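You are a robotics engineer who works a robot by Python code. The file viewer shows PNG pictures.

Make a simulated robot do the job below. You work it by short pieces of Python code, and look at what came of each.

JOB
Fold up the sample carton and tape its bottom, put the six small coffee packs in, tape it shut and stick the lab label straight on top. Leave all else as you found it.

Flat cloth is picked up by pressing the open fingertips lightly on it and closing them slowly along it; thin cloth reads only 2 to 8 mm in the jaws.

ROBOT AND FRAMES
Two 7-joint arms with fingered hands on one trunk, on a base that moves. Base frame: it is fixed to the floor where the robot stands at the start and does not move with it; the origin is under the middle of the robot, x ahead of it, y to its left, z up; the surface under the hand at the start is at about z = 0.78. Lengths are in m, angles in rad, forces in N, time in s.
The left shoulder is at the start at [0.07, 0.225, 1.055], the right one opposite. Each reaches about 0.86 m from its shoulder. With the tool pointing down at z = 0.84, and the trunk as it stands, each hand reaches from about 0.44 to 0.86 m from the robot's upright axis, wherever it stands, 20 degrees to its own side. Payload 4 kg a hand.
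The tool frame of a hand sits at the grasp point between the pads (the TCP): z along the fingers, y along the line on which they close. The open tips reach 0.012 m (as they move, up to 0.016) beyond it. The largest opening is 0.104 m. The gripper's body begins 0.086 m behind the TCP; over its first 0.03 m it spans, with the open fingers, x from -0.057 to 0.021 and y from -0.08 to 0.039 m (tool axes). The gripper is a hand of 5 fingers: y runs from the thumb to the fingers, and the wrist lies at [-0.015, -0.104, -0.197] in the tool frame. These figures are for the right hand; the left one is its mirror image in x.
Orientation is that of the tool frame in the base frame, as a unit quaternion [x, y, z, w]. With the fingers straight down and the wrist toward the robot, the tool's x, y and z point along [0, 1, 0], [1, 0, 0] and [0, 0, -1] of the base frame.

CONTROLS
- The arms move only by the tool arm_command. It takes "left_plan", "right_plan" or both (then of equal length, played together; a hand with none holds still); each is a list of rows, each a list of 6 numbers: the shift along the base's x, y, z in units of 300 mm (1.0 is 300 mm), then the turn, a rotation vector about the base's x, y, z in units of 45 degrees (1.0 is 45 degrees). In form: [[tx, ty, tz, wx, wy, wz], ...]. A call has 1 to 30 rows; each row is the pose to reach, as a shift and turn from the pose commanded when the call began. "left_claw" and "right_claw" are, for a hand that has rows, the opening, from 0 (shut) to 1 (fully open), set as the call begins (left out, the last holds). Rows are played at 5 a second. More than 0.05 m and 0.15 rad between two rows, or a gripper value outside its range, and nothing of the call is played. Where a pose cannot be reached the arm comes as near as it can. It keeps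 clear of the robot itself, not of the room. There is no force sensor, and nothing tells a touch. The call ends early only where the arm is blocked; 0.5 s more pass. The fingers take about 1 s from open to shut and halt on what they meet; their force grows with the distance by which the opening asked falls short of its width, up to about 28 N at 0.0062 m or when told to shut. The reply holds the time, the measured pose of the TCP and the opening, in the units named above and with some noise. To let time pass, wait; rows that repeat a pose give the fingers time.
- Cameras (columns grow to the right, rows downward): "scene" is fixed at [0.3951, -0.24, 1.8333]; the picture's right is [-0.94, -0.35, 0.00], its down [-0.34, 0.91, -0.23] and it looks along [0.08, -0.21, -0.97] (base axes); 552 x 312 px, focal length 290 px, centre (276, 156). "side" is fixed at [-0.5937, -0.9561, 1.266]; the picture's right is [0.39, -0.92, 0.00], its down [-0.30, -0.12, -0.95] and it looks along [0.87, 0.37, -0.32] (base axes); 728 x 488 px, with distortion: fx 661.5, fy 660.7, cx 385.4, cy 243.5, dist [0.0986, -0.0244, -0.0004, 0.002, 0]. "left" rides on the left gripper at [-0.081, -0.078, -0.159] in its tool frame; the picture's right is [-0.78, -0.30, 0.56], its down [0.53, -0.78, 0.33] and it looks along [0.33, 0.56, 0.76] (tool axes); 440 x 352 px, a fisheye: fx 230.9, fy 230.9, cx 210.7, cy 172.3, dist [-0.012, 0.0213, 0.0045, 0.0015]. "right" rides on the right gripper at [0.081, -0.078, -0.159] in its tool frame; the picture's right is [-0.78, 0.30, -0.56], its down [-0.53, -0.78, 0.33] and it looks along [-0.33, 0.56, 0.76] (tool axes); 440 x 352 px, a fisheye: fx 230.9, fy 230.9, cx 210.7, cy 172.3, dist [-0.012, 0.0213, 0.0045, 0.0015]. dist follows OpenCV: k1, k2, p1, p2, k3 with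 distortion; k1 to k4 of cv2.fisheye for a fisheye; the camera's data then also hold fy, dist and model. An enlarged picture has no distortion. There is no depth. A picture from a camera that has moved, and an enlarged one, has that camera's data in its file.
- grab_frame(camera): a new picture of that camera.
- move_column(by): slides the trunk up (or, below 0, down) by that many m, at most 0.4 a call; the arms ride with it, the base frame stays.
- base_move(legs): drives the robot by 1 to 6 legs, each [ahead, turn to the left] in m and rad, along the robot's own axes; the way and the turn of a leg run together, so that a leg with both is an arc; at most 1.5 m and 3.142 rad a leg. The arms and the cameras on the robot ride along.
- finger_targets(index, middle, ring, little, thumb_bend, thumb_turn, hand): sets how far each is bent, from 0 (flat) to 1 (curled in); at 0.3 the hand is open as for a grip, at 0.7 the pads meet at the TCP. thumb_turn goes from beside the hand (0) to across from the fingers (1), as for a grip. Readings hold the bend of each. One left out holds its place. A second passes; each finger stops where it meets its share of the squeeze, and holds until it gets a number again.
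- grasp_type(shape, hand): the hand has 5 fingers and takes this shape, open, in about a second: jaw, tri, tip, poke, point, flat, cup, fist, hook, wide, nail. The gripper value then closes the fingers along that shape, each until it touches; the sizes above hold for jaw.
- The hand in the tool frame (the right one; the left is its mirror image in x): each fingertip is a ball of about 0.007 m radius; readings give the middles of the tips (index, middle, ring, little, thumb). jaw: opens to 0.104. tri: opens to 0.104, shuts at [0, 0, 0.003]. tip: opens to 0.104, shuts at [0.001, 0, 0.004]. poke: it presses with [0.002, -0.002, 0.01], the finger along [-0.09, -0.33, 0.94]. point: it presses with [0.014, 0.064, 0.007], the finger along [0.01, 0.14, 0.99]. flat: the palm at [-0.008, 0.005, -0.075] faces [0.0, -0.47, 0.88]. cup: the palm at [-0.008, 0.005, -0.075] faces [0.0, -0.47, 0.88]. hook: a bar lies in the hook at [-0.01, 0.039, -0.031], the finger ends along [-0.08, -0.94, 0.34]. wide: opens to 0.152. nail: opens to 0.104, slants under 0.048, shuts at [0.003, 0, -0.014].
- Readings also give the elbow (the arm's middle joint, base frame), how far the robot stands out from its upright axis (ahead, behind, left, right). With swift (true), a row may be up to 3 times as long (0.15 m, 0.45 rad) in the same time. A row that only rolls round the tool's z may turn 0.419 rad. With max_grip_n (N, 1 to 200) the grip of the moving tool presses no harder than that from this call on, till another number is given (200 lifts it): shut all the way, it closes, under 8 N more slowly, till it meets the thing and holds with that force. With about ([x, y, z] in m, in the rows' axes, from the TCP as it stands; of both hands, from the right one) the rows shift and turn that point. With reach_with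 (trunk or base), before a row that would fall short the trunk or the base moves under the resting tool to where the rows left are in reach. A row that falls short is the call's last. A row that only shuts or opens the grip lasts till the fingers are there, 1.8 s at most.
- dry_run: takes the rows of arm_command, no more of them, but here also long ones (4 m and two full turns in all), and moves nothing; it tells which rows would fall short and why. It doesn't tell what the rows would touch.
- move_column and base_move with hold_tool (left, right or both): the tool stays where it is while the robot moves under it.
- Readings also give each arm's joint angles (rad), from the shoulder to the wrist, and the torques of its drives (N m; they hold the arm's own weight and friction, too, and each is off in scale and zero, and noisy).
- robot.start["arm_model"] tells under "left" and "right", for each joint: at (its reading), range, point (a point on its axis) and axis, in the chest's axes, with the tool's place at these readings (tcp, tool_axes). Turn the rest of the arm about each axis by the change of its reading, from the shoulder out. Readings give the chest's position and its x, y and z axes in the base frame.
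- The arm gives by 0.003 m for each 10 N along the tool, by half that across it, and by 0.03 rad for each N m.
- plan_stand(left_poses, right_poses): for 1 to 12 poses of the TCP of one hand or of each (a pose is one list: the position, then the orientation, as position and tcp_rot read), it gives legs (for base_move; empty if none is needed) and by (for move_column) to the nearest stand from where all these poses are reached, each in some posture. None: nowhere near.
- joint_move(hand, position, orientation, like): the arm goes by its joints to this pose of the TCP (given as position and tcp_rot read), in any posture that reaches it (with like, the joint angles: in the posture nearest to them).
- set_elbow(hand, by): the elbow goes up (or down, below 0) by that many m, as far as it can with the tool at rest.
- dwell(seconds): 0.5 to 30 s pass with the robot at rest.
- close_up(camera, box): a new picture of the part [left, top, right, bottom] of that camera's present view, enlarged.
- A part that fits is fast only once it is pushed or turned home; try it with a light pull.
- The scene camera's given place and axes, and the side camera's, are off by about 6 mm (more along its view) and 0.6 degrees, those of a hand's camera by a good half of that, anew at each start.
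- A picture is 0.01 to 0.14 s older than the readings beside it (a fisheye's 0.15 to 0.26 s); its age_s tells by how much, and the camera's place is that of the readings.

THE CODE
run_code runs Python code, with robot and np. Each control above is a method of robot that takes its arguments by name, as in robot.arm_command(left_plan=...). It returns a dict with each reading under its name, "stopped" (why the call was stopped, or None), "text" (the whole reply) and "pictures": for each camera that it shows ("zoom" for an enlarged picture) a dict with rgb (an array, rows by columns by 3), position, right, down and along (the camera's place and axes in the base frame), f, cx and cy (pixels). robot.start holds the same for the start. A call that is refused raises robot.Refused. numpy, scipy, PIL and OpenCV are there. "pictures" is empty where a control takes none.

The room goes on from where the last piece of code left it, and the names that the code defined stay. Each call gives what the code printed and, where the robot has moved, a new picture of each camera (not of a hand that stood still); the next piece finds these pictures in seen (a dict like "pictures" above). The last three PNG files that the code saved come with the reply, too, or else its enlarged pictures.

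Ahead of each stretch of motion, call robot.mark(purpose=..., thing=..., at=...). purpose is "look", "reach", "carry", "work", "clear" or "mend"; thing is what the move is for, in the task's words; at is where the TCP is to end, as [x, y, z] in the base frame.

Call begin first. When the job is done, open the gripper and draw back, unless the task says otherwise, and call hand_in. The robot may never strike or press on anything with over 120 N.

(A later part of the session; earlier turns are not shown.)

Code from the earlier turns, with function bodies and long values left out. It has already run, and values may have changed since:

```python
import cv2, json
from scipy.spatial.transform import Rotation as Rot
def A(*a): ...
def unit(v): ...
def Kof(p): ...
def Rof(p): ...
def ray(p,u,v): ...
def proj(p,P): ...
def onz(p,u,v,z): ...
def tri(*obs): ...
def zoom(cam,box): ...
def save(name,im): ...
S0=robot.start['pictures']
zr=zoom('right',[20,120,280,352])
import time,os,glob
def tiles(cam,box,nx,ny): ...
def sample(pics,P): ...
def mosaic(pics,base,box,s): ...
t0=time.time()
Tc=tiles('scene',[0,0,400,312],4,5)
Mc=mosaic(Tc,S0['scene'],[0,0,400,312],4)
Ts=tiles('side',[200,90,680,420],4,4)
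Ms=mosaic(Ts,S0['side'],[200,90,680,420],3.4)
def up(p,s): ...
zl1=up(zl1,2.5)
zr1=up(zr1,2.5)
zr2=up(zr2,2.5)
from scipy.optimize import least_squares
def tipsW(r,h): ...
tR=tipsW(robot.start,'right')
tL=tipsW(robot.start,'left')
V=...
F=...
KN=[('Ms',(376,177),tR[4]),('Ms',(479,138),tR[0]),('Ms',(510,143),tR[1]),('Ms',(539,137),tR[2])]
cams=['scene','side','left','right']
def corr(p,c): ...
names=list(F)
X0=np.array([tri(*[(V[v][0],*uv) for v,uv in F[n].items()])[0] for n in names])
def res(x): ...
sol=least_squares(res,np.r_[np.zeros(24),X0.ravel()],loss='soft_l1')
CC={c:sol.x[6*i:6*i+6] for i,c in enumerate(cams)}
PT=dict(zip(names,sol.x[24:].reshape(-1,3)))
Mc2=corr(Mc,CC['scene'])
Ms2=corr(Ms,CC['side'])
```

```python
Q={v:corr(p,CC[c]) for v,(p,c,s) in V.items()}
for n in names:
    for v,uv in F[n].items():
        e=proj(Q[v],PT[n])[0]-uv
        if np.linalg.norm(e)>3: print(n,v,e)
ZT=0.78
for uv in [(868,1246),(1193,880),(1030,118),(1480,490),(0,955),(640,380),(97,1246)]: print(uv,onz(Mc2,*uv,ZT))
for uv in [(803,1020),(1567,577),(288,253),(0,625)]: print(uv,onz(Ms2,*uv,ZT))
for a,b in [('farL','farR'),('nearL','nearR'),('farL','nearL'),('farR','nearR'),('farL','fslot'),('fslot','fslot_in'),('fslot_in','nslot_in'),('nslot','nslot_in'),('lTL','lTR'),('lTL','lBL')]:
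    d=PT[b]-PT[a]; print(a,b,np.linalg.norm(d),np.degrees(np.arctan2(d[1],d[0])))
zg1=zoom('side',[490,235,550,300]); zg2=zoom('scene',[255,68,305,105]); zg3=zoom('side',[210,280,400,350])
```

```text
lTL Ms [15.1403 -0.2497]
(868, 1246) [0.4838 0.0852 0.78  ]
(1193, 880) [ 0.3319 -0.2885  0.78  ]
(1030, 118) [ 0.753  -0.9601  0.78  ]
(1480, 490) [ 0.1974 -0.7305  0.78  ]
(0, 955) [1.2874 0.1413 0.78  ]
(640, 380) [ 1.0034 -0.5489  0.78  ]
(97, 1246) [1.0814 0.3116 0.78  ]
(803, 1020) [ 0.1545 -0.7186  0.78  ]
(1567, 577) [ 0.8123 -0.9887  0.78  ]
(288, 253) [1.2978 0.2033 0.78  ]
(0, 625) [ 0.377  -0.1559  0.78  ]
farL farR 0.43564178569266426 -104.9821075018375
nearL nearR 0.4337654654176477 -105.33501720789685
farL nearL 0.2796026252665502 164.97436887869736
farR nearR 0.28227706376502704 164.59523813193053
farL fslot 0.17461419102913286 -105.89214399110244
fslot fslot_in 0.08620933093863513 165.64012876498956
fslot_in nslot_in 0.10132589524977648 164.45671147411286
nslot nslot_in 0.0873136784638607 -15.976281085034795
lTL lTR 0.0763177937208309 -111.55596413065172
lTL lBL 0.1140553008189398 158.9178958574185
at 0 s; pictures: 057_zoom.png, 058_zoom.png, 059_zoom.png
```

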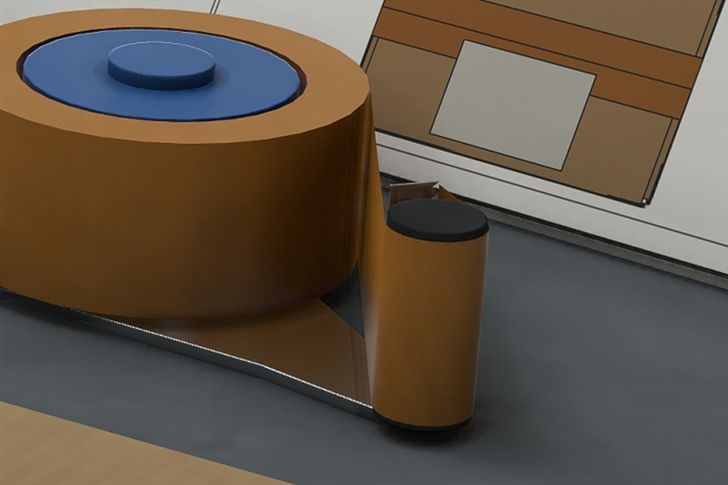

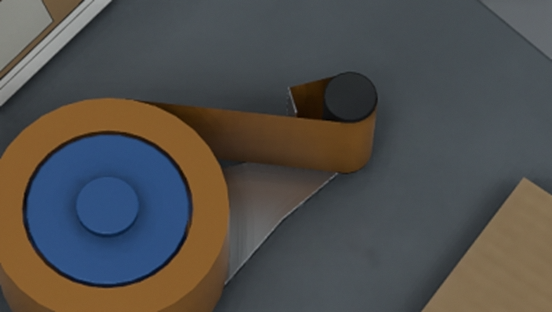

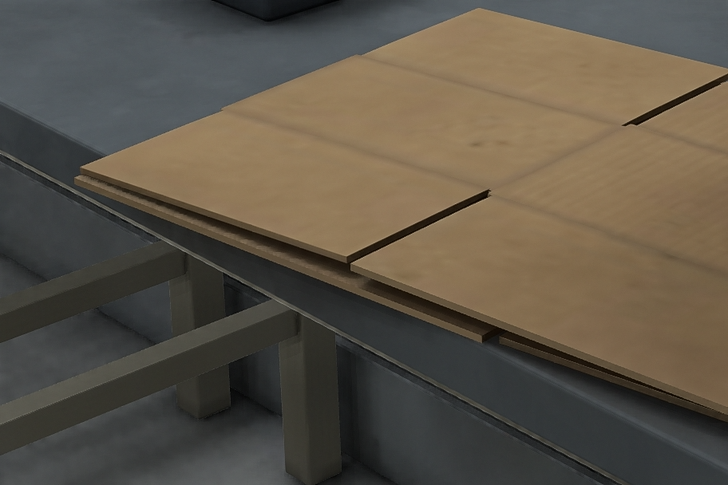

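```python
F['lTL']['Ms']=(276,397)
sol=least_squares(res,np.r_[sol.x],loss='soft_l1')
CC={c:sol.x[6*i:6*i+6] for i,c in enumerate(cams)}; PT=dict(zip(names,sol.x[24:].reshape(-1,3)))
Mc2=corr(Mc,CC['scene']); Ms2=corr(Ms,CC['side'])
YAW=np.radians(-22.3); O=A(0.1545,-0.7186,0.78)
RT=Rot.from_euler('z',YAW)
def W(p): return O+RT.apply(np.array(p,float))     # table -> base
def T(p): return RT.inv().apply(np.array(p,float)-O)
for n in names: print(n,T(PT[n]))
print('robot',T([0.0031,-0.0016,0.78]),'scenecam',T(Mc['position']),'side',T(Ms['position']))
def ortho(pics,u0,u1,v0,v1,z,res=0.0005,grid=0.05):
    vs=np.arange(v1,v0,-res); us=np.arange(u1,u0,-res)
    VV,UU=np.meshgrid(vs,us); P=np.stack([UU,VV,np.full_like(UU,z)],-1)
    im=sample(pics,W(P.reshape(-1,3)).reshape(P.shape)).copy()
    if grid:
        ov=im.copy()
        for u in np.arange(np.ceil(u0/grid)*grid,u1,grid):
            y=int(round((u1-u)/res)); cv2.line(ov,(0,y),(im.shape[1],y),(255,255,0),1); cv2.putText(im,'%.2f'%u,(2,y-2),0,0.45,(255,255,255),1)
        for v in np.arange(np.ceil(v0/grid)*grid,v1,grid):
            x=int(round((v1-v)/res)); cv2.line(ov,(x,0),(x,im.shape[0]),(255,255,0),1); cv2.putText(im,'%.2f'%v,(x+2,12),0,0.45,(255,255,255),1)
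        im=(0.75*im+0.25*ov).astype(np.uint8)
    return im
save('a.png',ortho([Mc2],-0.1,0.75,-0.05,0.9,0.005,0.0007))
Tc2=[corr(p,CC['scene']) for p in Tc]
save('b.png',ortho(Tc2,0.3,0.52,0.06,0.44,0.051,0.00025,0.02))
zh=zoom('side',[270,20,400,160]); save('c.png',up(zh,1.6)['rgb'])
```

```text
lTL [0.2405 0.6687 0.0734]
lTR [0.2408 0.5926 0.0757]
lBL [0.1259 0.6665 0.0737]
lBR [0.1275 0.5899 0.0736]
cTL [0.662  0.488  0.2626]
cTR [0.6602 0.0659 0.2618]
cBL [0.5112 0.4877 0.0028]
cBR [0.512  0.0671 0.0015]
farL [0.2491 0.4949 0.0037]
farR [0.3045 0.0629 0.0096]
nearL [-0.0282  0.4596  0.0052]
nearR [0.0244 0.0289 0.01  ]
fslot [0.2685 0.3215 0.0104]
nslot [-0.0041  0.2881  0.0102]
fslot_in [0.1832 0.3096 0.0093]
nslot_in [0.0826 0.2977 0.0107]
hub [0.4199 0.2193 0.0545]
roller [0.3769 0.1054 0.0523]
robot [-0.4121  0.6059  0.    ] scenecam [0.041  0.5341 1.0533] side [-0.6021 -0.5036  0.486 ]
at 0 s; pictures: a.png, b.png, c.png
```

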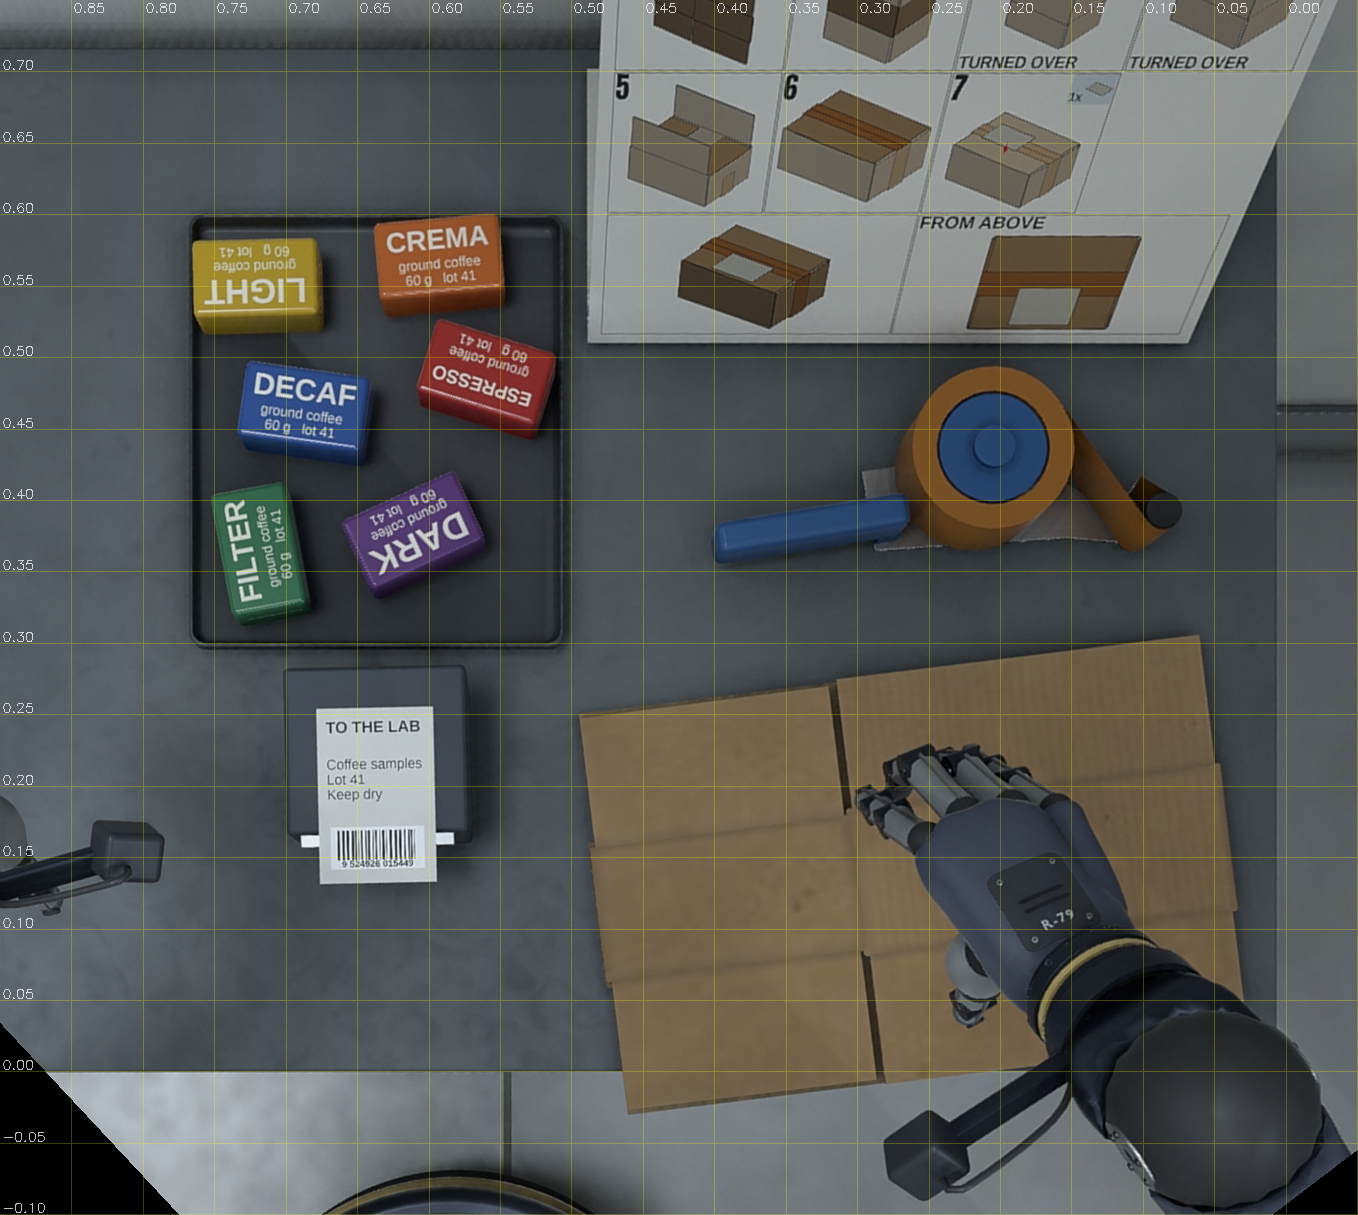

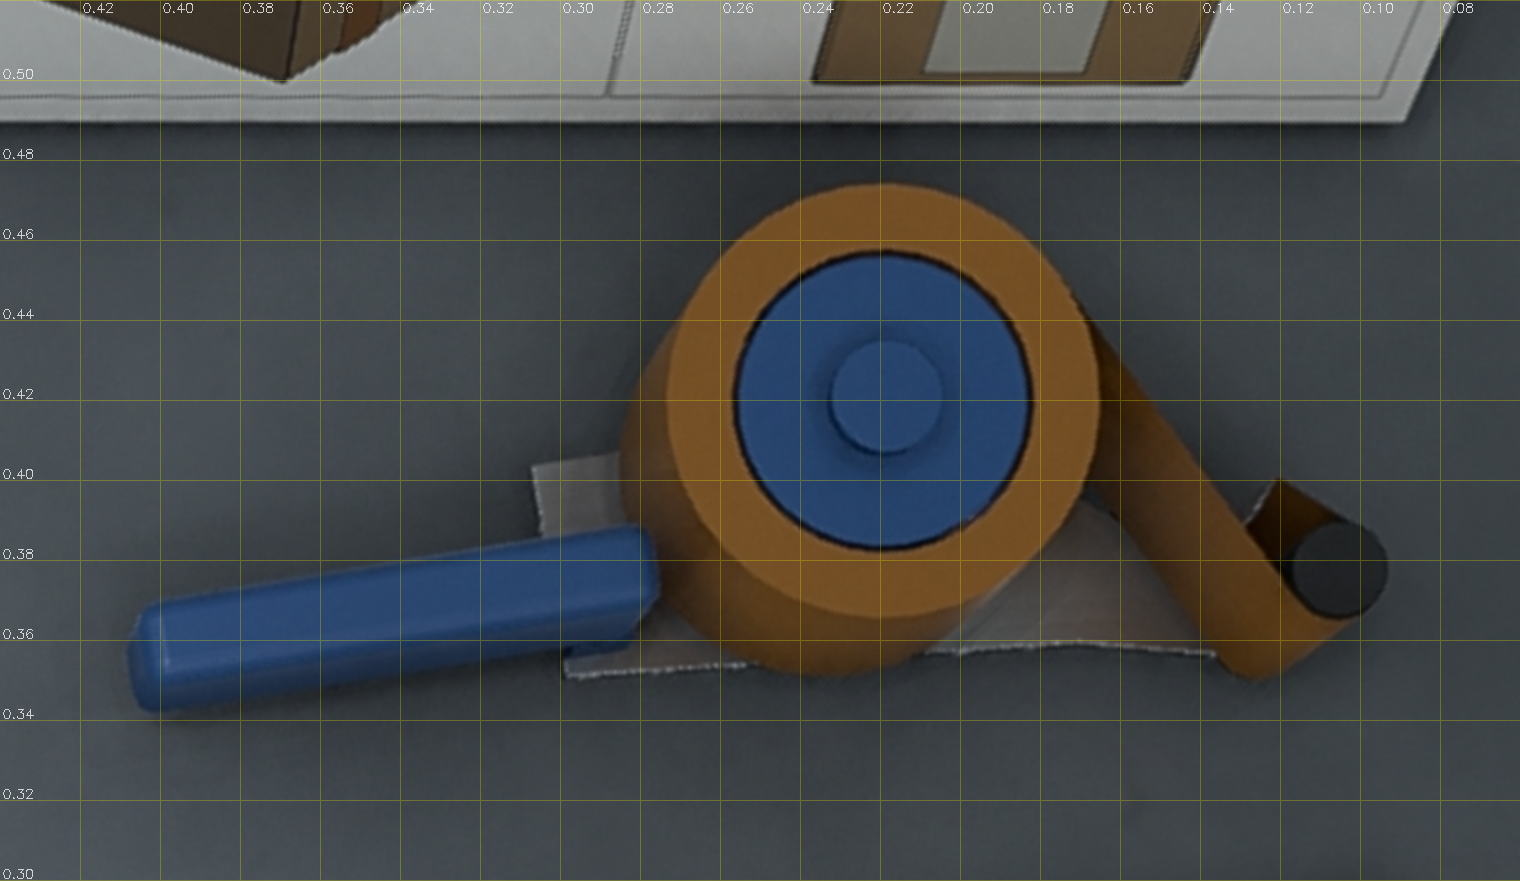

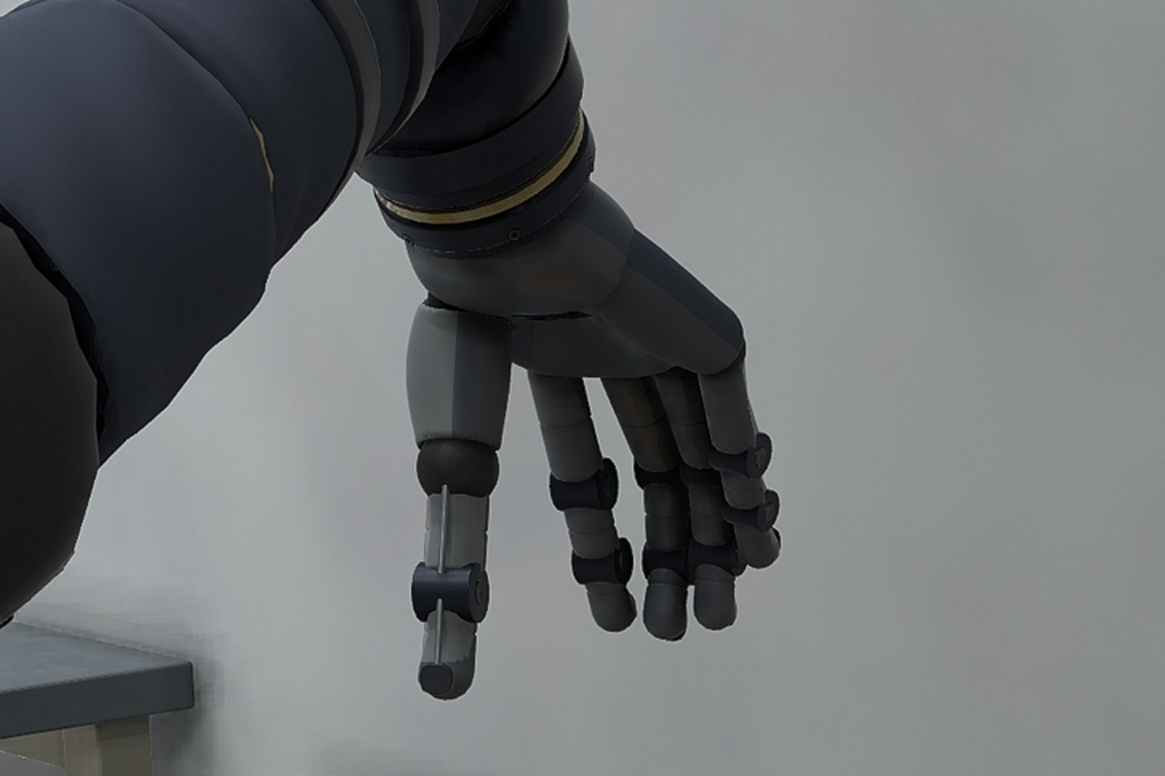

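```python
from scipy.spatial.transform import Slerp
AM=robot.start['arm_model']
def _rod(a,t):
    K=np.array([[0,-a[2],a[1]],[a[2],0,-a[0]],[-a[1],a[0],0]]); return np.eye(3)+np.sin(t)*K+(1-np.cos(t))*K@K
_M={h:dict(at=np.array(AM[h]['at']),pt=np.array(AM[h]['point']),ax=np.array([unit(a) for a in AM[h]['axis']]),tcp=np.array(AM[h]['tcp']),R=Rot.from_matrix(np.array(AM[h]['tool_axes']).T).as_matrix(),rg=np.array(AM[h]['range'])) for h in ('left','right')}
def fk(h,q):
    m=_M[h]; R=np.eye(3); t=np.zeros(3); pts=[];axs=[]
    for i in range(7):
        p=R@m['pt'][i]+t; a=R@m['ax'][i]; pts.append(p); axs.append(a)
        Ri=_rod(a,q[i]-m['at'][i]); R=Ri@R; t=Ri@(t-p)+p
    return R@m['tcp']+t,R@m['R'],np.array(pts),np.array(axs)
def chestT(stand):  # stand=(u,v,heading,z) in table frame
    return A(stand[0],stand[1],stand[3]),Rot.from_euler('z',stand[2]).as_matrix()
def ik(h,p,R,q0,stand,it=60,null=0.0):
    c,Rc=chestT(stand); pc=Rc.T@(p-c); Rt=Rc.T@R.as_matrix(); q=np.array(q0,float); rg=_M[h]['rg']
    for k in range(it):
        x,Rq,pts,axs=fk(h,q); e=np.r_[pc-x,0.25*Rot.from_matrix(Rt@Rq.T).as_rotvec()]
        n=np.linalg.norm(e)
        if n<2e-4 and (k>3 or null==0): break
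        J=np.vstack([np.cross(axs,x-pts).T,0.25*axs.T]); w=np.ones(7)
        for _ in range(2):
            Jw=J*w; Ji=Jw.T@np.linalg.inv(Jw@Jw.T+(1e-4+0.02*n*n)*np.eye(6)); dq=w*(Ji@e)
            if null:
                s=(q-rg.mean(1))/(0.5*(rg[:,1]-rg[:,0])); g=-null*s**5
                dq=dq+(np.eye(7)-np.linalg.pinv(J)@J)@g
            bad=((q+dq<rg[:,0]+0.03)&(dq<0))|((q+dq>rg[:,1]-0.03)&(dq>0))
            if not bad.any(): break
            w[bad]=0.02
        dq*=min(1,0.4/np.abs(dq).max()); q=np.clip(q+dq,rg[:,0]+0.02,rg[:,1]-0.02)
    pts=fk(h,q)[2]
    return q,n,pts@Rc.T+c
def margin(h,q): rg=_M[h]['rg']; return np.minimum(q-rg[:,0],rg[:,1]-q)
def follow(h,poses,q0,stand,show=4):
    q=np.array(q0); worst=0; out=[]
    for i,(p,R) in enumerate(poses):
        q,e,pts=ik(h,p,R,q,stand,null=0.15); worst=max(worst,e); out.append((q,e,pts))
        if show and (i%show==0 or i==len(poses)-1): print(h,i,'err %.4f'%e,q.round(2),'mrg %.2f'%margin(h,q).min(),'elbow',pts[3].round(2),'wrist',pts[5].round(2))
    return q,worst,out
def RZY(z,y):
    z=unit(z); y=unit(np.array(y,float)-z*np.dot(y,z)); return Rot.from_matrix(np.array([np.cross(y,z),y,z]).T)
def Rax(a,deg): return Rot.from_rotvec(unit(a)*np.radians(deg))
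U_,V_,Z_=A(1,0,0),A(0,1,0),A(0,0,1)
def poseT(r,h): return T(r[h+'_position']),RT.inv()*Rot.from_quat(r[h+'_tcp_rot'])
def tipsT(r,h): p,R=poseT(r,h); return p+R.apply(np.array(r[h+'_fingertips']))
def standT(r):
    c=T(r['chest position']); ax=r['chest axes'][0]; return (c[0],c[1],np.arctan2(ax[1],ax[0])-YAW,c[2])
def lerp(a,b,s): return a[0]+(b[0]-a[0])*s, Rot.from_rotvec((b[1]*a[1].inv()).as_rotvec()*s)*a[1]
def path(wps,v=0.035,w=0.12,n=None):
    out=[]
    for a,b in zip(wps[:-1],wps[1:]):
        k=n or max(1,int(np.ceil(max(np.linalg.norm(b[0]-a[0])/v,(b[1]*a[1].inv()).magnitude()/w))))
        out+=[lerp(a,b,(i+1)/k) for i in range(k)]
    return out
last=robot.start; CMD={h:poseT(last,h) for h in('left','right')}
g=robot.grab_frame(camera='scene'); print(g.keys())
a7=np.radians(7.3); e1=A(np.sin(a7),-np.cos(a7),0); e2=A(np.cos(a7),np.sin(a7),0)
Aed=A(0.108,0.481,0.003); Ced=A(0.163,0.040,0.0065); LL,WW=0.2635,0.180
def RhandFlat(d,n):  # finger direction d, palm normal n (left or right alike)
    d=unit(d); n=unit(np.array(n,float)-d*np.dot(n,d)); return RZY(0.47*d+0.88*n,0.88*d-0.47*n)
def dirv(h,el): return unit(h)*np.cos(np.radians(el))+Z_*np.sin(np.radians(el))
Rr=RZY(dirv(Rax(Z_,-15).apply(-e1),-40),Z_)
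Rl=RhandFlat(dirv(Rax(Z_,25).apply(e1),-35),-Z_)
pl=Aed-e1*0.01+Z_*0.004-Rl.apply([0.0,0.103,-0.025])
def arcC(th): return Aed+e1*(LL+WW*np.cos(np.radians(th))+0.007)+Z_*(WW*np.sin(np.radians(th)))
PR=[(arcC(t)-Rr.apply([0,-0.015,0.003]),Rr) for t in range(1,121,10)]
for st in [(-0.33,0.27,0,0.275),(-0.36,0.27,0,0.40)]:
    print(st)
    follow('right',path([CMD['right'],PR[0]])[-8:]+PR,last['right_joint angles'],st,show=6)
    follow('left',path([CMD['left'],(pl,Rl)])[-8:],last['left_joint angles'],st,show=8)
print(T(onz(S0['scene'],440,85,0)),T(onz(S0['scene'],552,165,0)),T(onz(S0['scene'],552,312,0)))
```

```text
dict_keys(['stopped', 'text', 'taken', 'pictures'])
(-0.33, 0.27, 0, 0.275)
right 0 err 0.0001 [-0.49  2.54  0.47  2.29  2.77  0.14 -0.44] mrg 0.03 elbow [-0.11 -0.13  0.51] wrist [0.04 0.06 0.33]
right 6 err 0.1000 [-1.01  1.75  0.7   2.01  2.84 -0.59 -1.6 ] mrg 0.02 elbow [-0.19 -0.28  0.3 ] wrist [ 0.06 -0.13  0.2 ]
right 12 err 0.0000 [ 0.45  0.77 -0.16  1.7   2.22 -1.27 -1.11] mrg 0.64 elbow [-0.14 -0.18  0.07] wrist [ 0.15 -0.13  0.18]
right 18 err 0.0000 [ 0.63  0.51 -0.38  1.97  1.79 -1.01 -0.66] mrg 0.54 elbow [-0.07 -0.11  0.05] wrist [0.12 0.04 0.24]
right 19 err 0.0000 [ 0.63  0.46 -0.44  1.98  1.71 -0.97 -0.63] mrg 0.53 elbow [-0.07 -0.09  0.04] wrist [0.12 0.07 0.23]
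left 0 err 0.0000 [ 0.75  1.74 -0.63  1.99  1.63 -1.04  0.14] mrg 0.52 elbow [-0.28  0.82  0.32] wrist [0.02 0.74 0.34]
left 7 err 0.0000 [ 0.62  1.53 -0.86  2.18  1.63 -0.91 -0.45] mrg 0.33 elbow [-0.23  0.82  0.26] wrist [0.02 0.66 0.2 ]
(-0.36, 0.27, 0, 0.4)
right 0 err 0.0000 [ 0.67  0.78 -0.76  2.17  0.95 -0.95  0.3 ] mrg 0.35 elbow [-0.13 -0.18  0.22] wrist [0.04 0.06 0.33]
right 6 err 0.0000 [ 0.38  0.65 -0.36  1.2   2.2  -1.3  -1.64] mrg 0.66 elbow [-0.17 -0.15  0.16] wrist [ 0.13 -0.15  0.1 ]
right 12 err 0.0000 [ 0.4   0.57 -0.16  1.38  2.09 -1.42 -1.41] mrg 0.59 elbow [-0.16 -0.13  0.15] wrist [ 0.15 -0.13  0.18]
right 18 err 0.0000 [ 0.42  0.37 -0.32  1.73  1.78 -1.12 -1.05] mrg 0.77 elbow [-0.15 -0.07  0.13] wrist [0.12 0.04 0.24]
right 19 err 0.0000 [ 0.42  0.32 -0.38  1.73  1.73 -1.07 -1.05] mrg 0.72 elbow [-0.14 -0.05  0.12] wrist [0.12 0.07 0.23]
left 0 err 0.0002 [-0.05  1.6  -0.17  1.9   1.39 -0.77  0.21] mrg 0.61 elbow [-0.27  0.83  0.41] wrist [0.02 0.74 0.34]
left 7 err 0.0000 [ 0.12  1.13 -0.47  1.92  1.34 -0.98 -0.6 ] mrg 0.60 elbow [-0.25  0.79  0.26] wrist [0.02 0.66 0.2 ]
[-0.1568 -0.9151 -0.78  ] [-1.0156 -0.9446 -0.78  ] [-1.4661 -0.183  -0.78  ]
at 0 s; pictures: none, as the robot has not moved
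```

```python
def goto_legs(r,u,v,hd=0,back=False):
    x,y,th=r['robot x, y, heading']; p=T([x,y,0.78]); th-=YAW
    d=A(u-p[0],v-p[1]); b=np.arctan2(d[1],d[0]); L=np.linalg.norm(d)
    if back: b+=np.pi; L=-L
    wr=lambda a:(a+np.pi)%(2*np.pi)-np.pi
    return [[0,float(wr(b-th))],[float(L),0],[0,float(wr(hd-b))]]
def mark(purpose,thing,p): robot.mark(purpose=purpose,thing=thing,at=[round(float(x),3) for x in W(p)])
def sync(r,hands=('left','right')):
    global last; last=r
    for h in hands: CMD[h]=poseT(r,h)
def show(r=None):
    r=r or last
    print('t',r['time'],'stopped',r['stopped'],'stand',np.round(standT(r),3))
    for h in('left','right'):
        p,R=poseT(r,h)
        print(h,'p',p,'dp',((p-CMD[h][0])*1000).round(1),'dR',np.degrees((R*CMD[h][1].inv()).as_rotvec()).round(1),'w',r[h+'_grip_width'],r[h+'_shape'],r[h+'_bend'],'\n   q',r[h+'_joint angles'],'tau',r[h+'_joint torques'],'elbow',T(r[h+'_elbow']).round(2))
mark('reach','sample carton',Ced)
legs=goto_legs(last,-0.35,0.27); print(legs)
r=robot.base_move(legs=legs); print(r['text'])
r=robot.move_column(by=0.11); sync(r); show()
```

```text
[[0, -1.7780713654880387], [0.3416259747029101, 0], [0, 1.387862942293303]]
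time: 10.1
left_position: [0.4779, -0.5794, 1.0201]
left_tcp_rot: [0.829, 0.559, 0.0, 0.0]
left_grip_width: 0.1035
left_shape: jaw
left_bend: [0.3, 0.3, 0.3, 0.3, 0.3, 0.97]
left_fingertips: [[-0.0057, 0.0584, 0.0031], [0.0107, 0.0592, 0.0037], [0.0274, 0.0599, 0.0003], [0.0431, 0.0573, -0.019], [-0.0005, -0.0587, 0.0021]]
left_joint angles: [1.37, -0.079, -0.695, 1.368, 0.424, -1.967, 0.768]
left_joint torques: [18.06, 0.9, 4.29, 3.43, -0.55, 0.64, 0.01]
left_elbow: [0.3594, -0.301, 1.0048]
right_position: [0.0957, -0.8823, 1.0751]
right_tcp_rot: [0.829, 0.56, 0.0, -0.001]
right_grip_width: 0.1034
right_shape: jaw
right_bend: [0.3, 0.3, 0.3, 0.3, 0.3, 0.97]
right_fingertips: [[0.0052, 0.0581, 0.0027], [-0.0108, 0.059, 0.0037], [-0.0283, 0.0591, 0.0007], [-0.0432, 0.0576, -0.0194], [0.0006, -0.0596, 0.0027]]
right_joint angles: [0.771, 2.093, -0.337, 1.998, 1.993, -1.206, 0.227]
right_joint torques: [1.73, 12.31, 8.13, -3.92, -0.19, 0.61, 0.11]
right_elbow: [-0.2966, -0.7914, 1.1804]
trunk travel left (down, up): [-0.55, 0.39]
robot x, y, heading: [-0.0788, -0.3264, -0.39]
stands out: [0.686, 0.27, 0.308, 0.587]
chest position: [-0.0779, -0.3252, 1.0551]
chest axes: [[0.9267, -0.3758, 0.0], [0.3758, 0.9267, 0.0004], [-0.0002, -0.0004, 1.0]]
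t 12.0 stopped None stand [-0.363  0.274  0.003  0.385]
left p [0.2456 0.2502 0.3496] dp [0. 0. 0.] dR [0. 0. 0.] w 0.1035 jaw [0.3, 0.3, 0.3, 0.3, 0.3, 0.97] 
   q [1.372, -0.077, -0.698, 1.368, 0.429, -1.967, 0.771] tau [18.55, 0.51, 4.74, 2.85, -0.44, 0.63, -0.08] elbow [0.03 0.46 0.33]
right p [ 0.009  -0.1746  0.4049] dp [0. 0. 0.] dR [0. 0. 0.] w 0.1034 jaw [0.3, 0.3, 0.3, 0.3, 0.3, 0.97] 
   q [0.771, 2.093, -0.339, 1.998, 1.993, -1.204, 0.223] tau [1.15, 12.95, 8.78, -4.48, -0.03, 0.49, 0.0] elbow [-0.39 -0.24  0.51]
at 12 s; pictures: scene, right, left, side
```

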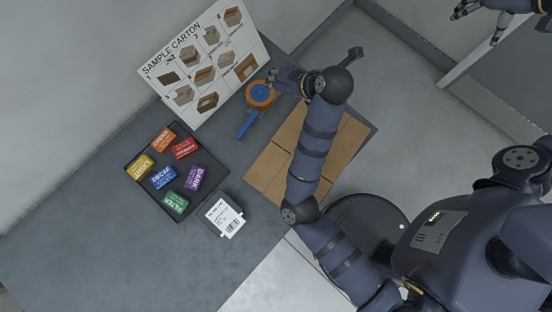

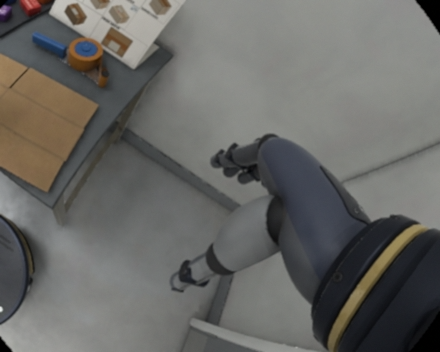

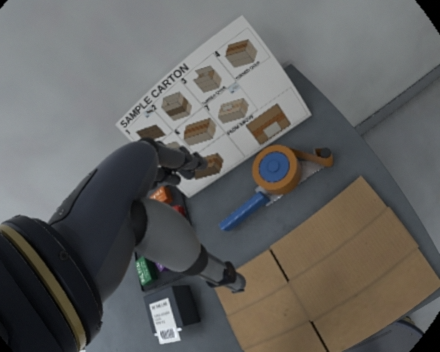

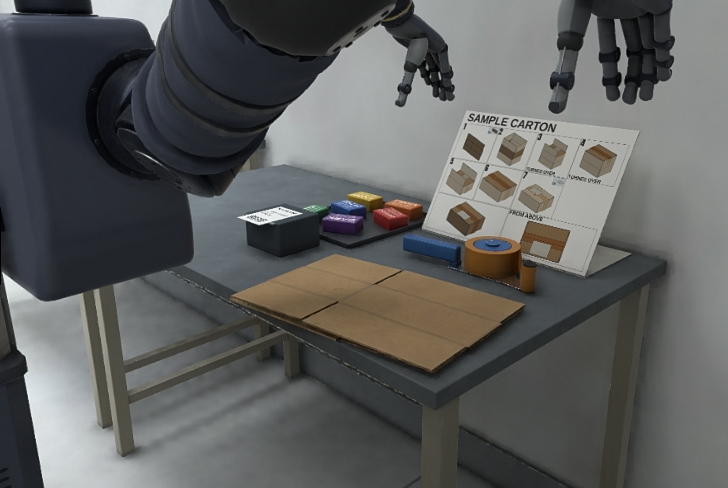

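```python
zA=up(zoom('left',[210,130,350,240]),2.5); zB=up(zoom('right',[0,10,180,220]),2.5); zC=up(zoom('left',[200,160,440,352]),2.5)
save('a.png',zA['rgb']); save('b.png',zB['rgb']); save('c.png',zC['rgb'])
```

```text
at 12 s; pictures: a.png, b.png, c.png
```

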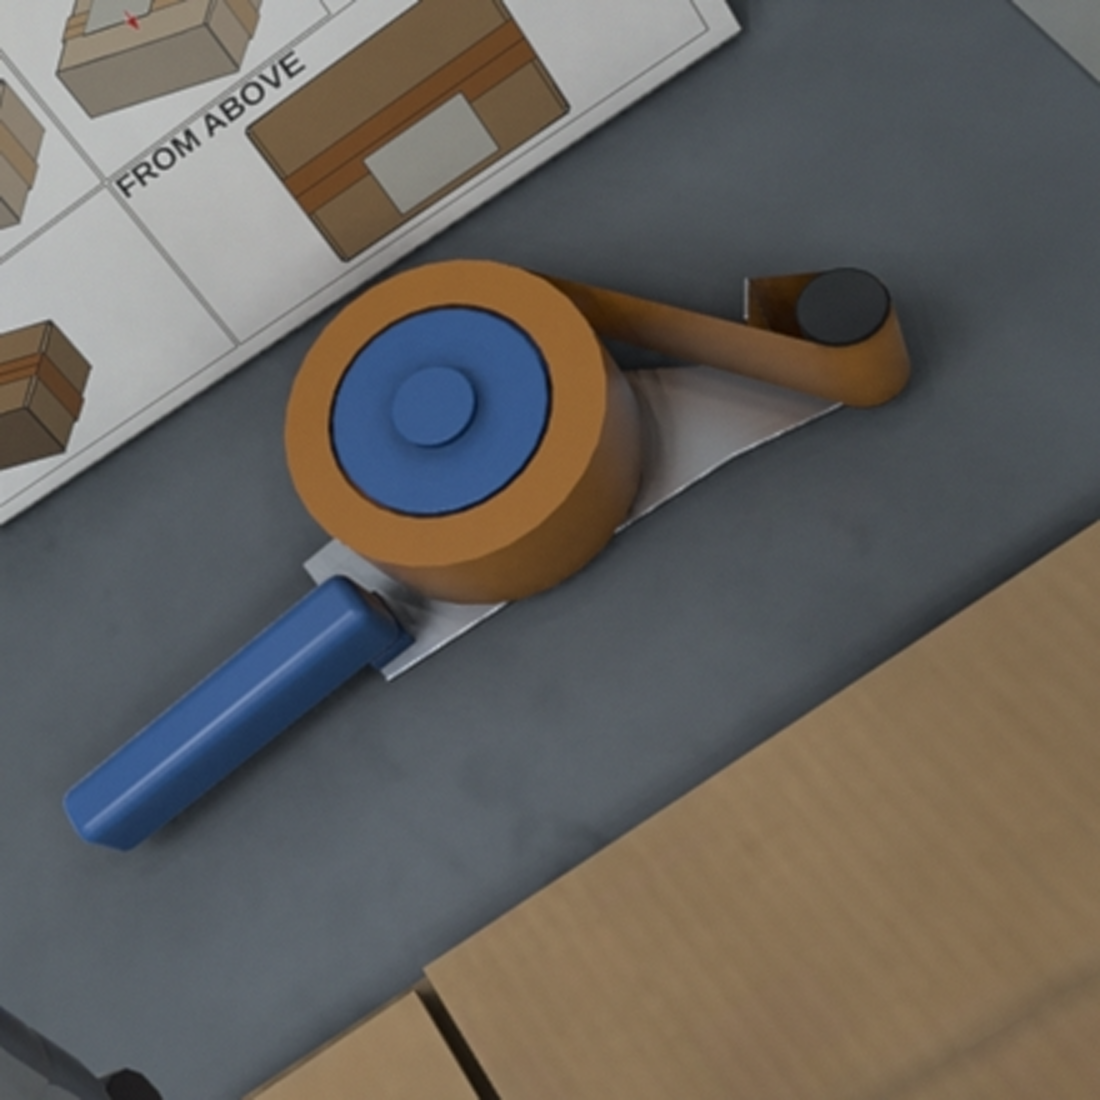

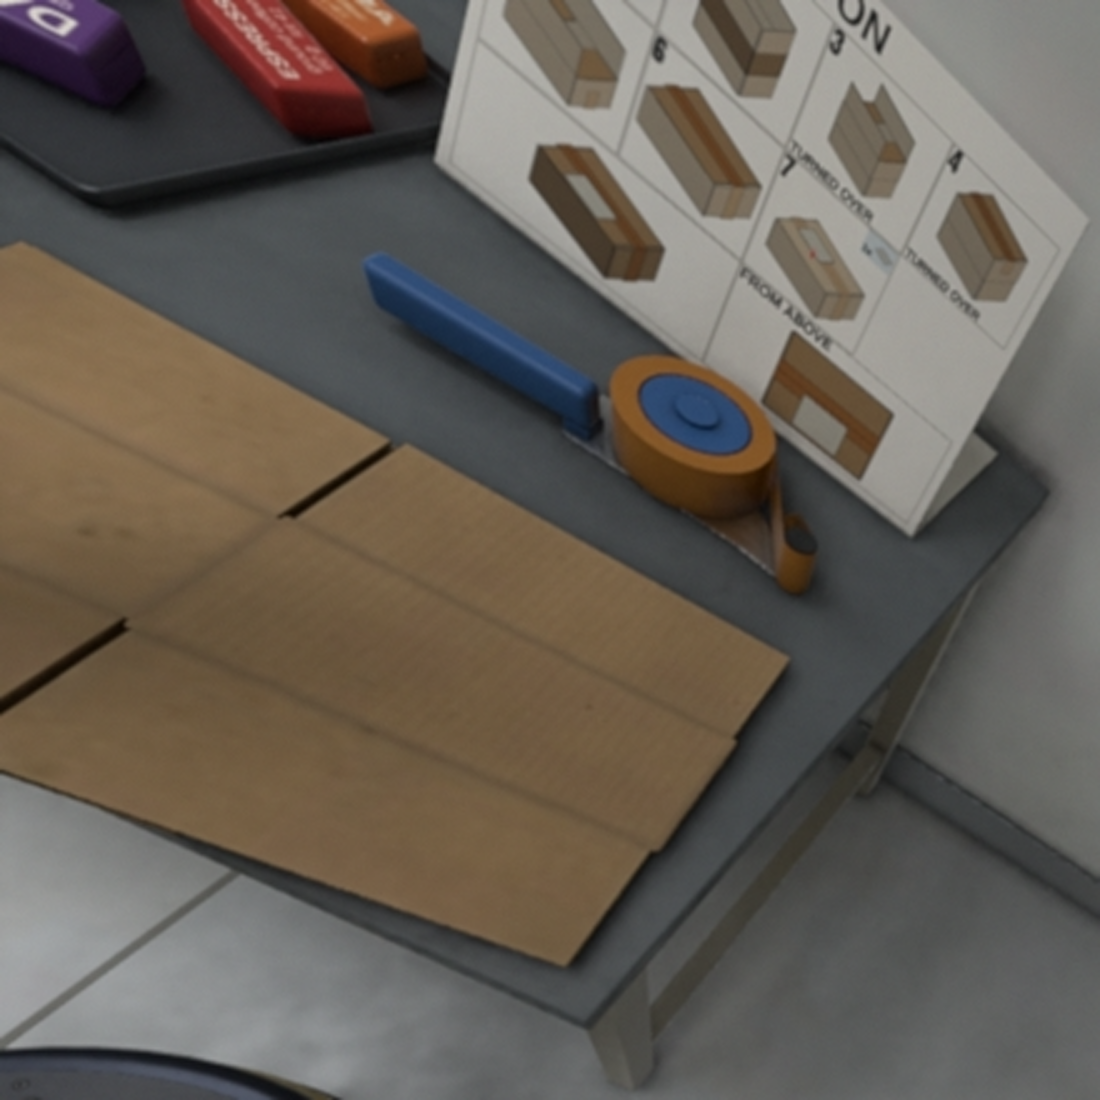

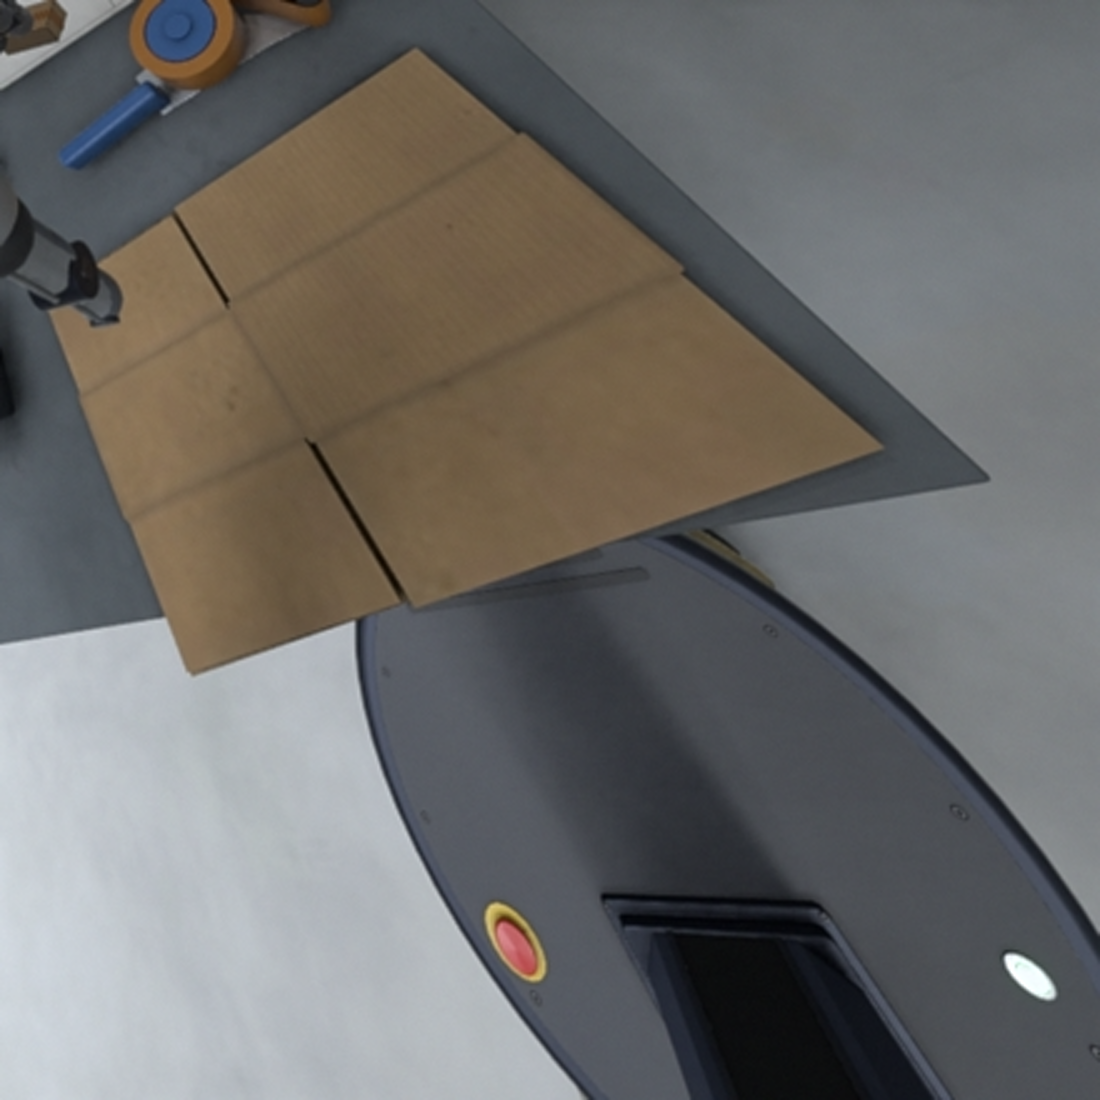

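```python
def corr(p,c):
    q=dict(p); B=Rof(p).T; R=Rot.from_rotvec(B@c[3:]); q['position']=p['position']+B@c[:3]
    for k in ('right','down','along'): q[k]=R.apply(np.array(p[k],float))
    return q
V.update({'zA':(zA,'left',2.5),'zB':(zB,'right',2.5),'zC':(zC,'left',2.5)})
def addF(n,**k): F.setdefault(n,{}).update(k)
addF('hub',zA=(433,406),zB=(697,408),zC=(178,25)); addF('roller',zA=(843,306),zB=(800,540))
addF('cBR',zA=(741,28),zB=(911,532)); addF('cBL',zB=(435,161)); addF('cTR',zB=(1089,218))
addF('farL',zB=(22,242)); addF('farR',zB=(790,658),zC=(416,48)); addF('nearR',zB=(568,965),zC=(884,447)); addF('nearL',zC=(191,671))
addF('fslot',zA=(414,990),zB=(388,442),zC=(171,213)); addF('nslot',zC=(398,600)); addF('fslot_in',zB=(279,516),zC=(226,306)); addF('nslot_in',zB=(121,619),zC=(308,442))
addF('Cfar',Mc=(1317,404),Ms=(1024,792),zB=(738,742),zC=(525,133)); addF('Cnear',Mc=(1407,464),Ms=(911,873),zB=(657,852),zC=(684,268))
addF('Afar',Mc=(1048,776),Ms=(352,599),zC=(78,396)); addF('Anear',Mc=(1136,841),Ms=(234,647),zC=(127,520))
addF('plateN',Mc=(1036,476),Ms=(843,600),zA=(387,679),zB=(563,431)); addF('plateF',Mc=(988,446),zA=(304,565))
addF('blade',Mc=(1129,313),zA=(746,279))
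F['blade']['Ms']=tuple(proj(Ms,ray(zg1,438,184)[0]+ray(zg1,438,184)[1])[0])
grp={'zl1':0,'zr1':1,'zr2':1,'zr':1,'zA':2,'zC':2,'zB':3}
def BA():
    global names,CC,PT,Q
    names=list(F); ng=max(grp.values())+1
    X0=np.array([tri(*[(V[v][0],*uv) for v,uv in F[n].items()])[0] for n in names])
    def views(x):
        C={c:x[6*i:6*i+6] for i,c in enumerate(cams)}; G=x[24:24+6*ng].reshape(-1,6)
        return C,G,{v:corr(p,C[c]+(G[grp[v]] if v in grp else 0)) for v,(p,c,s) in V.items()}
    def res(x):
        C,G,Q=views(x); X=x[24+6*ng:].reshape(-1,3); out=[]
        for v in V:
            idx=[i for i,n in enumerate(names) if v in F[n]]
            if idx: out+=list(((proj(Q[v],X[idx])-np.array([F[names[i]][v] for i in idx]))/V[v][2]).ravel())
        for v,uv,P in KN: out+=list((proj(Q[v],P)[0]-uv)/5)
        for c in cams:
            k=1 if c in('scene','side') else .55
            out+=list(C[c][:3]/(0.005*k))+list(C[c][3:]/(0.007*k))
        out+=list((G/A(.0007,.0007,.0007,.002,.002,.002)).ravel())
        return np.array(out)
    s=least_squares(res,np.r_[np.zeros(24+6*ng),X0.ravel()],loss='soft_l1',x_scale=0.003)
    CC,G,Q=views(s.x); PT=dict(zip(names,s.x[24+6*ng:].reshape(-1,3))); print(CC,np.sqrt((s.fun**2).mean()))
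    for n in names:
        print(n,T(PT[n]),[(v,(proj(Q[v],PT[n])[0]-uv).round(0)) for v,uv in F[n].items() if np.linalg.norm(proj(Q[v],PT[n])[0]-uv)>4])
BA()
print(np.linalg.norm(PT['Cfar']-PT['Afar']),np.linalg.norm(PT['Cnear']-PT['Anear']),np.linalg.norm(PT['Cfar']-PT['Cnear']))
```

```text
{'scene': array([-0.0023, -0.0035,  0.0017,  0.0077, -0.0021, -0.0035]), 'side': array([-0.0007,  0.0013,  0.0002, -0.0096,  0.0023, -0.0022]), 'left': array([ 0.0001, -0.0059, -0.0024,  0.0017, -0.0006, -0.    ]), 'right': array([ 0.0005, -0.001 , -0.0003, -0.0001, -0.0016,  0.0002])} 0.45351997655023674
lTL [0.2419 0.6689 0.0729] []
lTR [0.2422 0.5927 0.0754] []
lBL [0.1272 0.6668 0.0731] []
lBR [0.1287 0.59   0.0732] []
cTL [0.6628 0.4882 0.2629] []
cTR [0.6604 0.0664 0.2628] []
cBL [0.5129 0.4875 0.0028] []
cBR [0.5126 0.0675 0.0023] []
farL [0.2504 0.4949 0.0035] []
farR [0.3055 0.0633 0.0101] []
nearL [-0.0267  0.4598  0.0045] [('zC', array([-2.,  4.]))]
nearR [0.0243 0.0286 0.011 ] []
fslot [0.2699 0.3218 0.0102] []
nslot [-0.003   0.2887  0.01  ] []
fslot_in [0.1834 0.3104 0.0096] []
nslot_in [0.0836 0.2978 0.0109] []
hub [0.4205 0.2194 0.0551] []
roller [0.378  0.106  0.0527] []
Cfar [0.2159 0.0481 0.0102] []
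Cnear [0.1141 0.0361 0.0098] []
Afar [0.1584 0.4873 0.0032] []
Anear [0.0635 0.474  0.0038] []
plateN [0.3675 0.2862 0.001 ] []
plateF [0.4221 0.2955 0.0004] []
blade [0.4021 0.1212 0.0512] []
0.44305135491797315 0.44085881231865653 0.10248441034351369
at 12 s; pictures: none, as the robot has not moved
```

```python
print(T(tri((Q['Ms'],1456,555),(Q['zB'],997,453))[0]),T(tri((Q['Mc'],642,396),(Q['zl1'],642,431))[0]))
print(T(tri((Q['Ms'],803,1020),(Q['zB'],585,1021),(Q['zC'],990,479))[0]))
def cz(cam,box,s=1):
    p=corr(zoom(cam,box),CC[cam]); return up(p,s) if s!=1 else p
z1=cz('side',[225,280,285,320],1.5); z2=cz('side',[285,305,355,350],1.5); z3=cz('side',[415,325,495,380],1.5)
save('a.png',z1['rgb']); save('b.png',z2['rgb']); save('c.png',z3['rgb']); print(z1['f'],z2['f'],z3['f'])
```

```text
[0.7021 0.0663 0.0009] [ 0.7099  0.4877 -0.0053]
[ 0.0028  0.0028 -0.0016]
12054.900000000001 10354.05 8778.75
at 12 s; pictures: a.png, b.png, c.png
```

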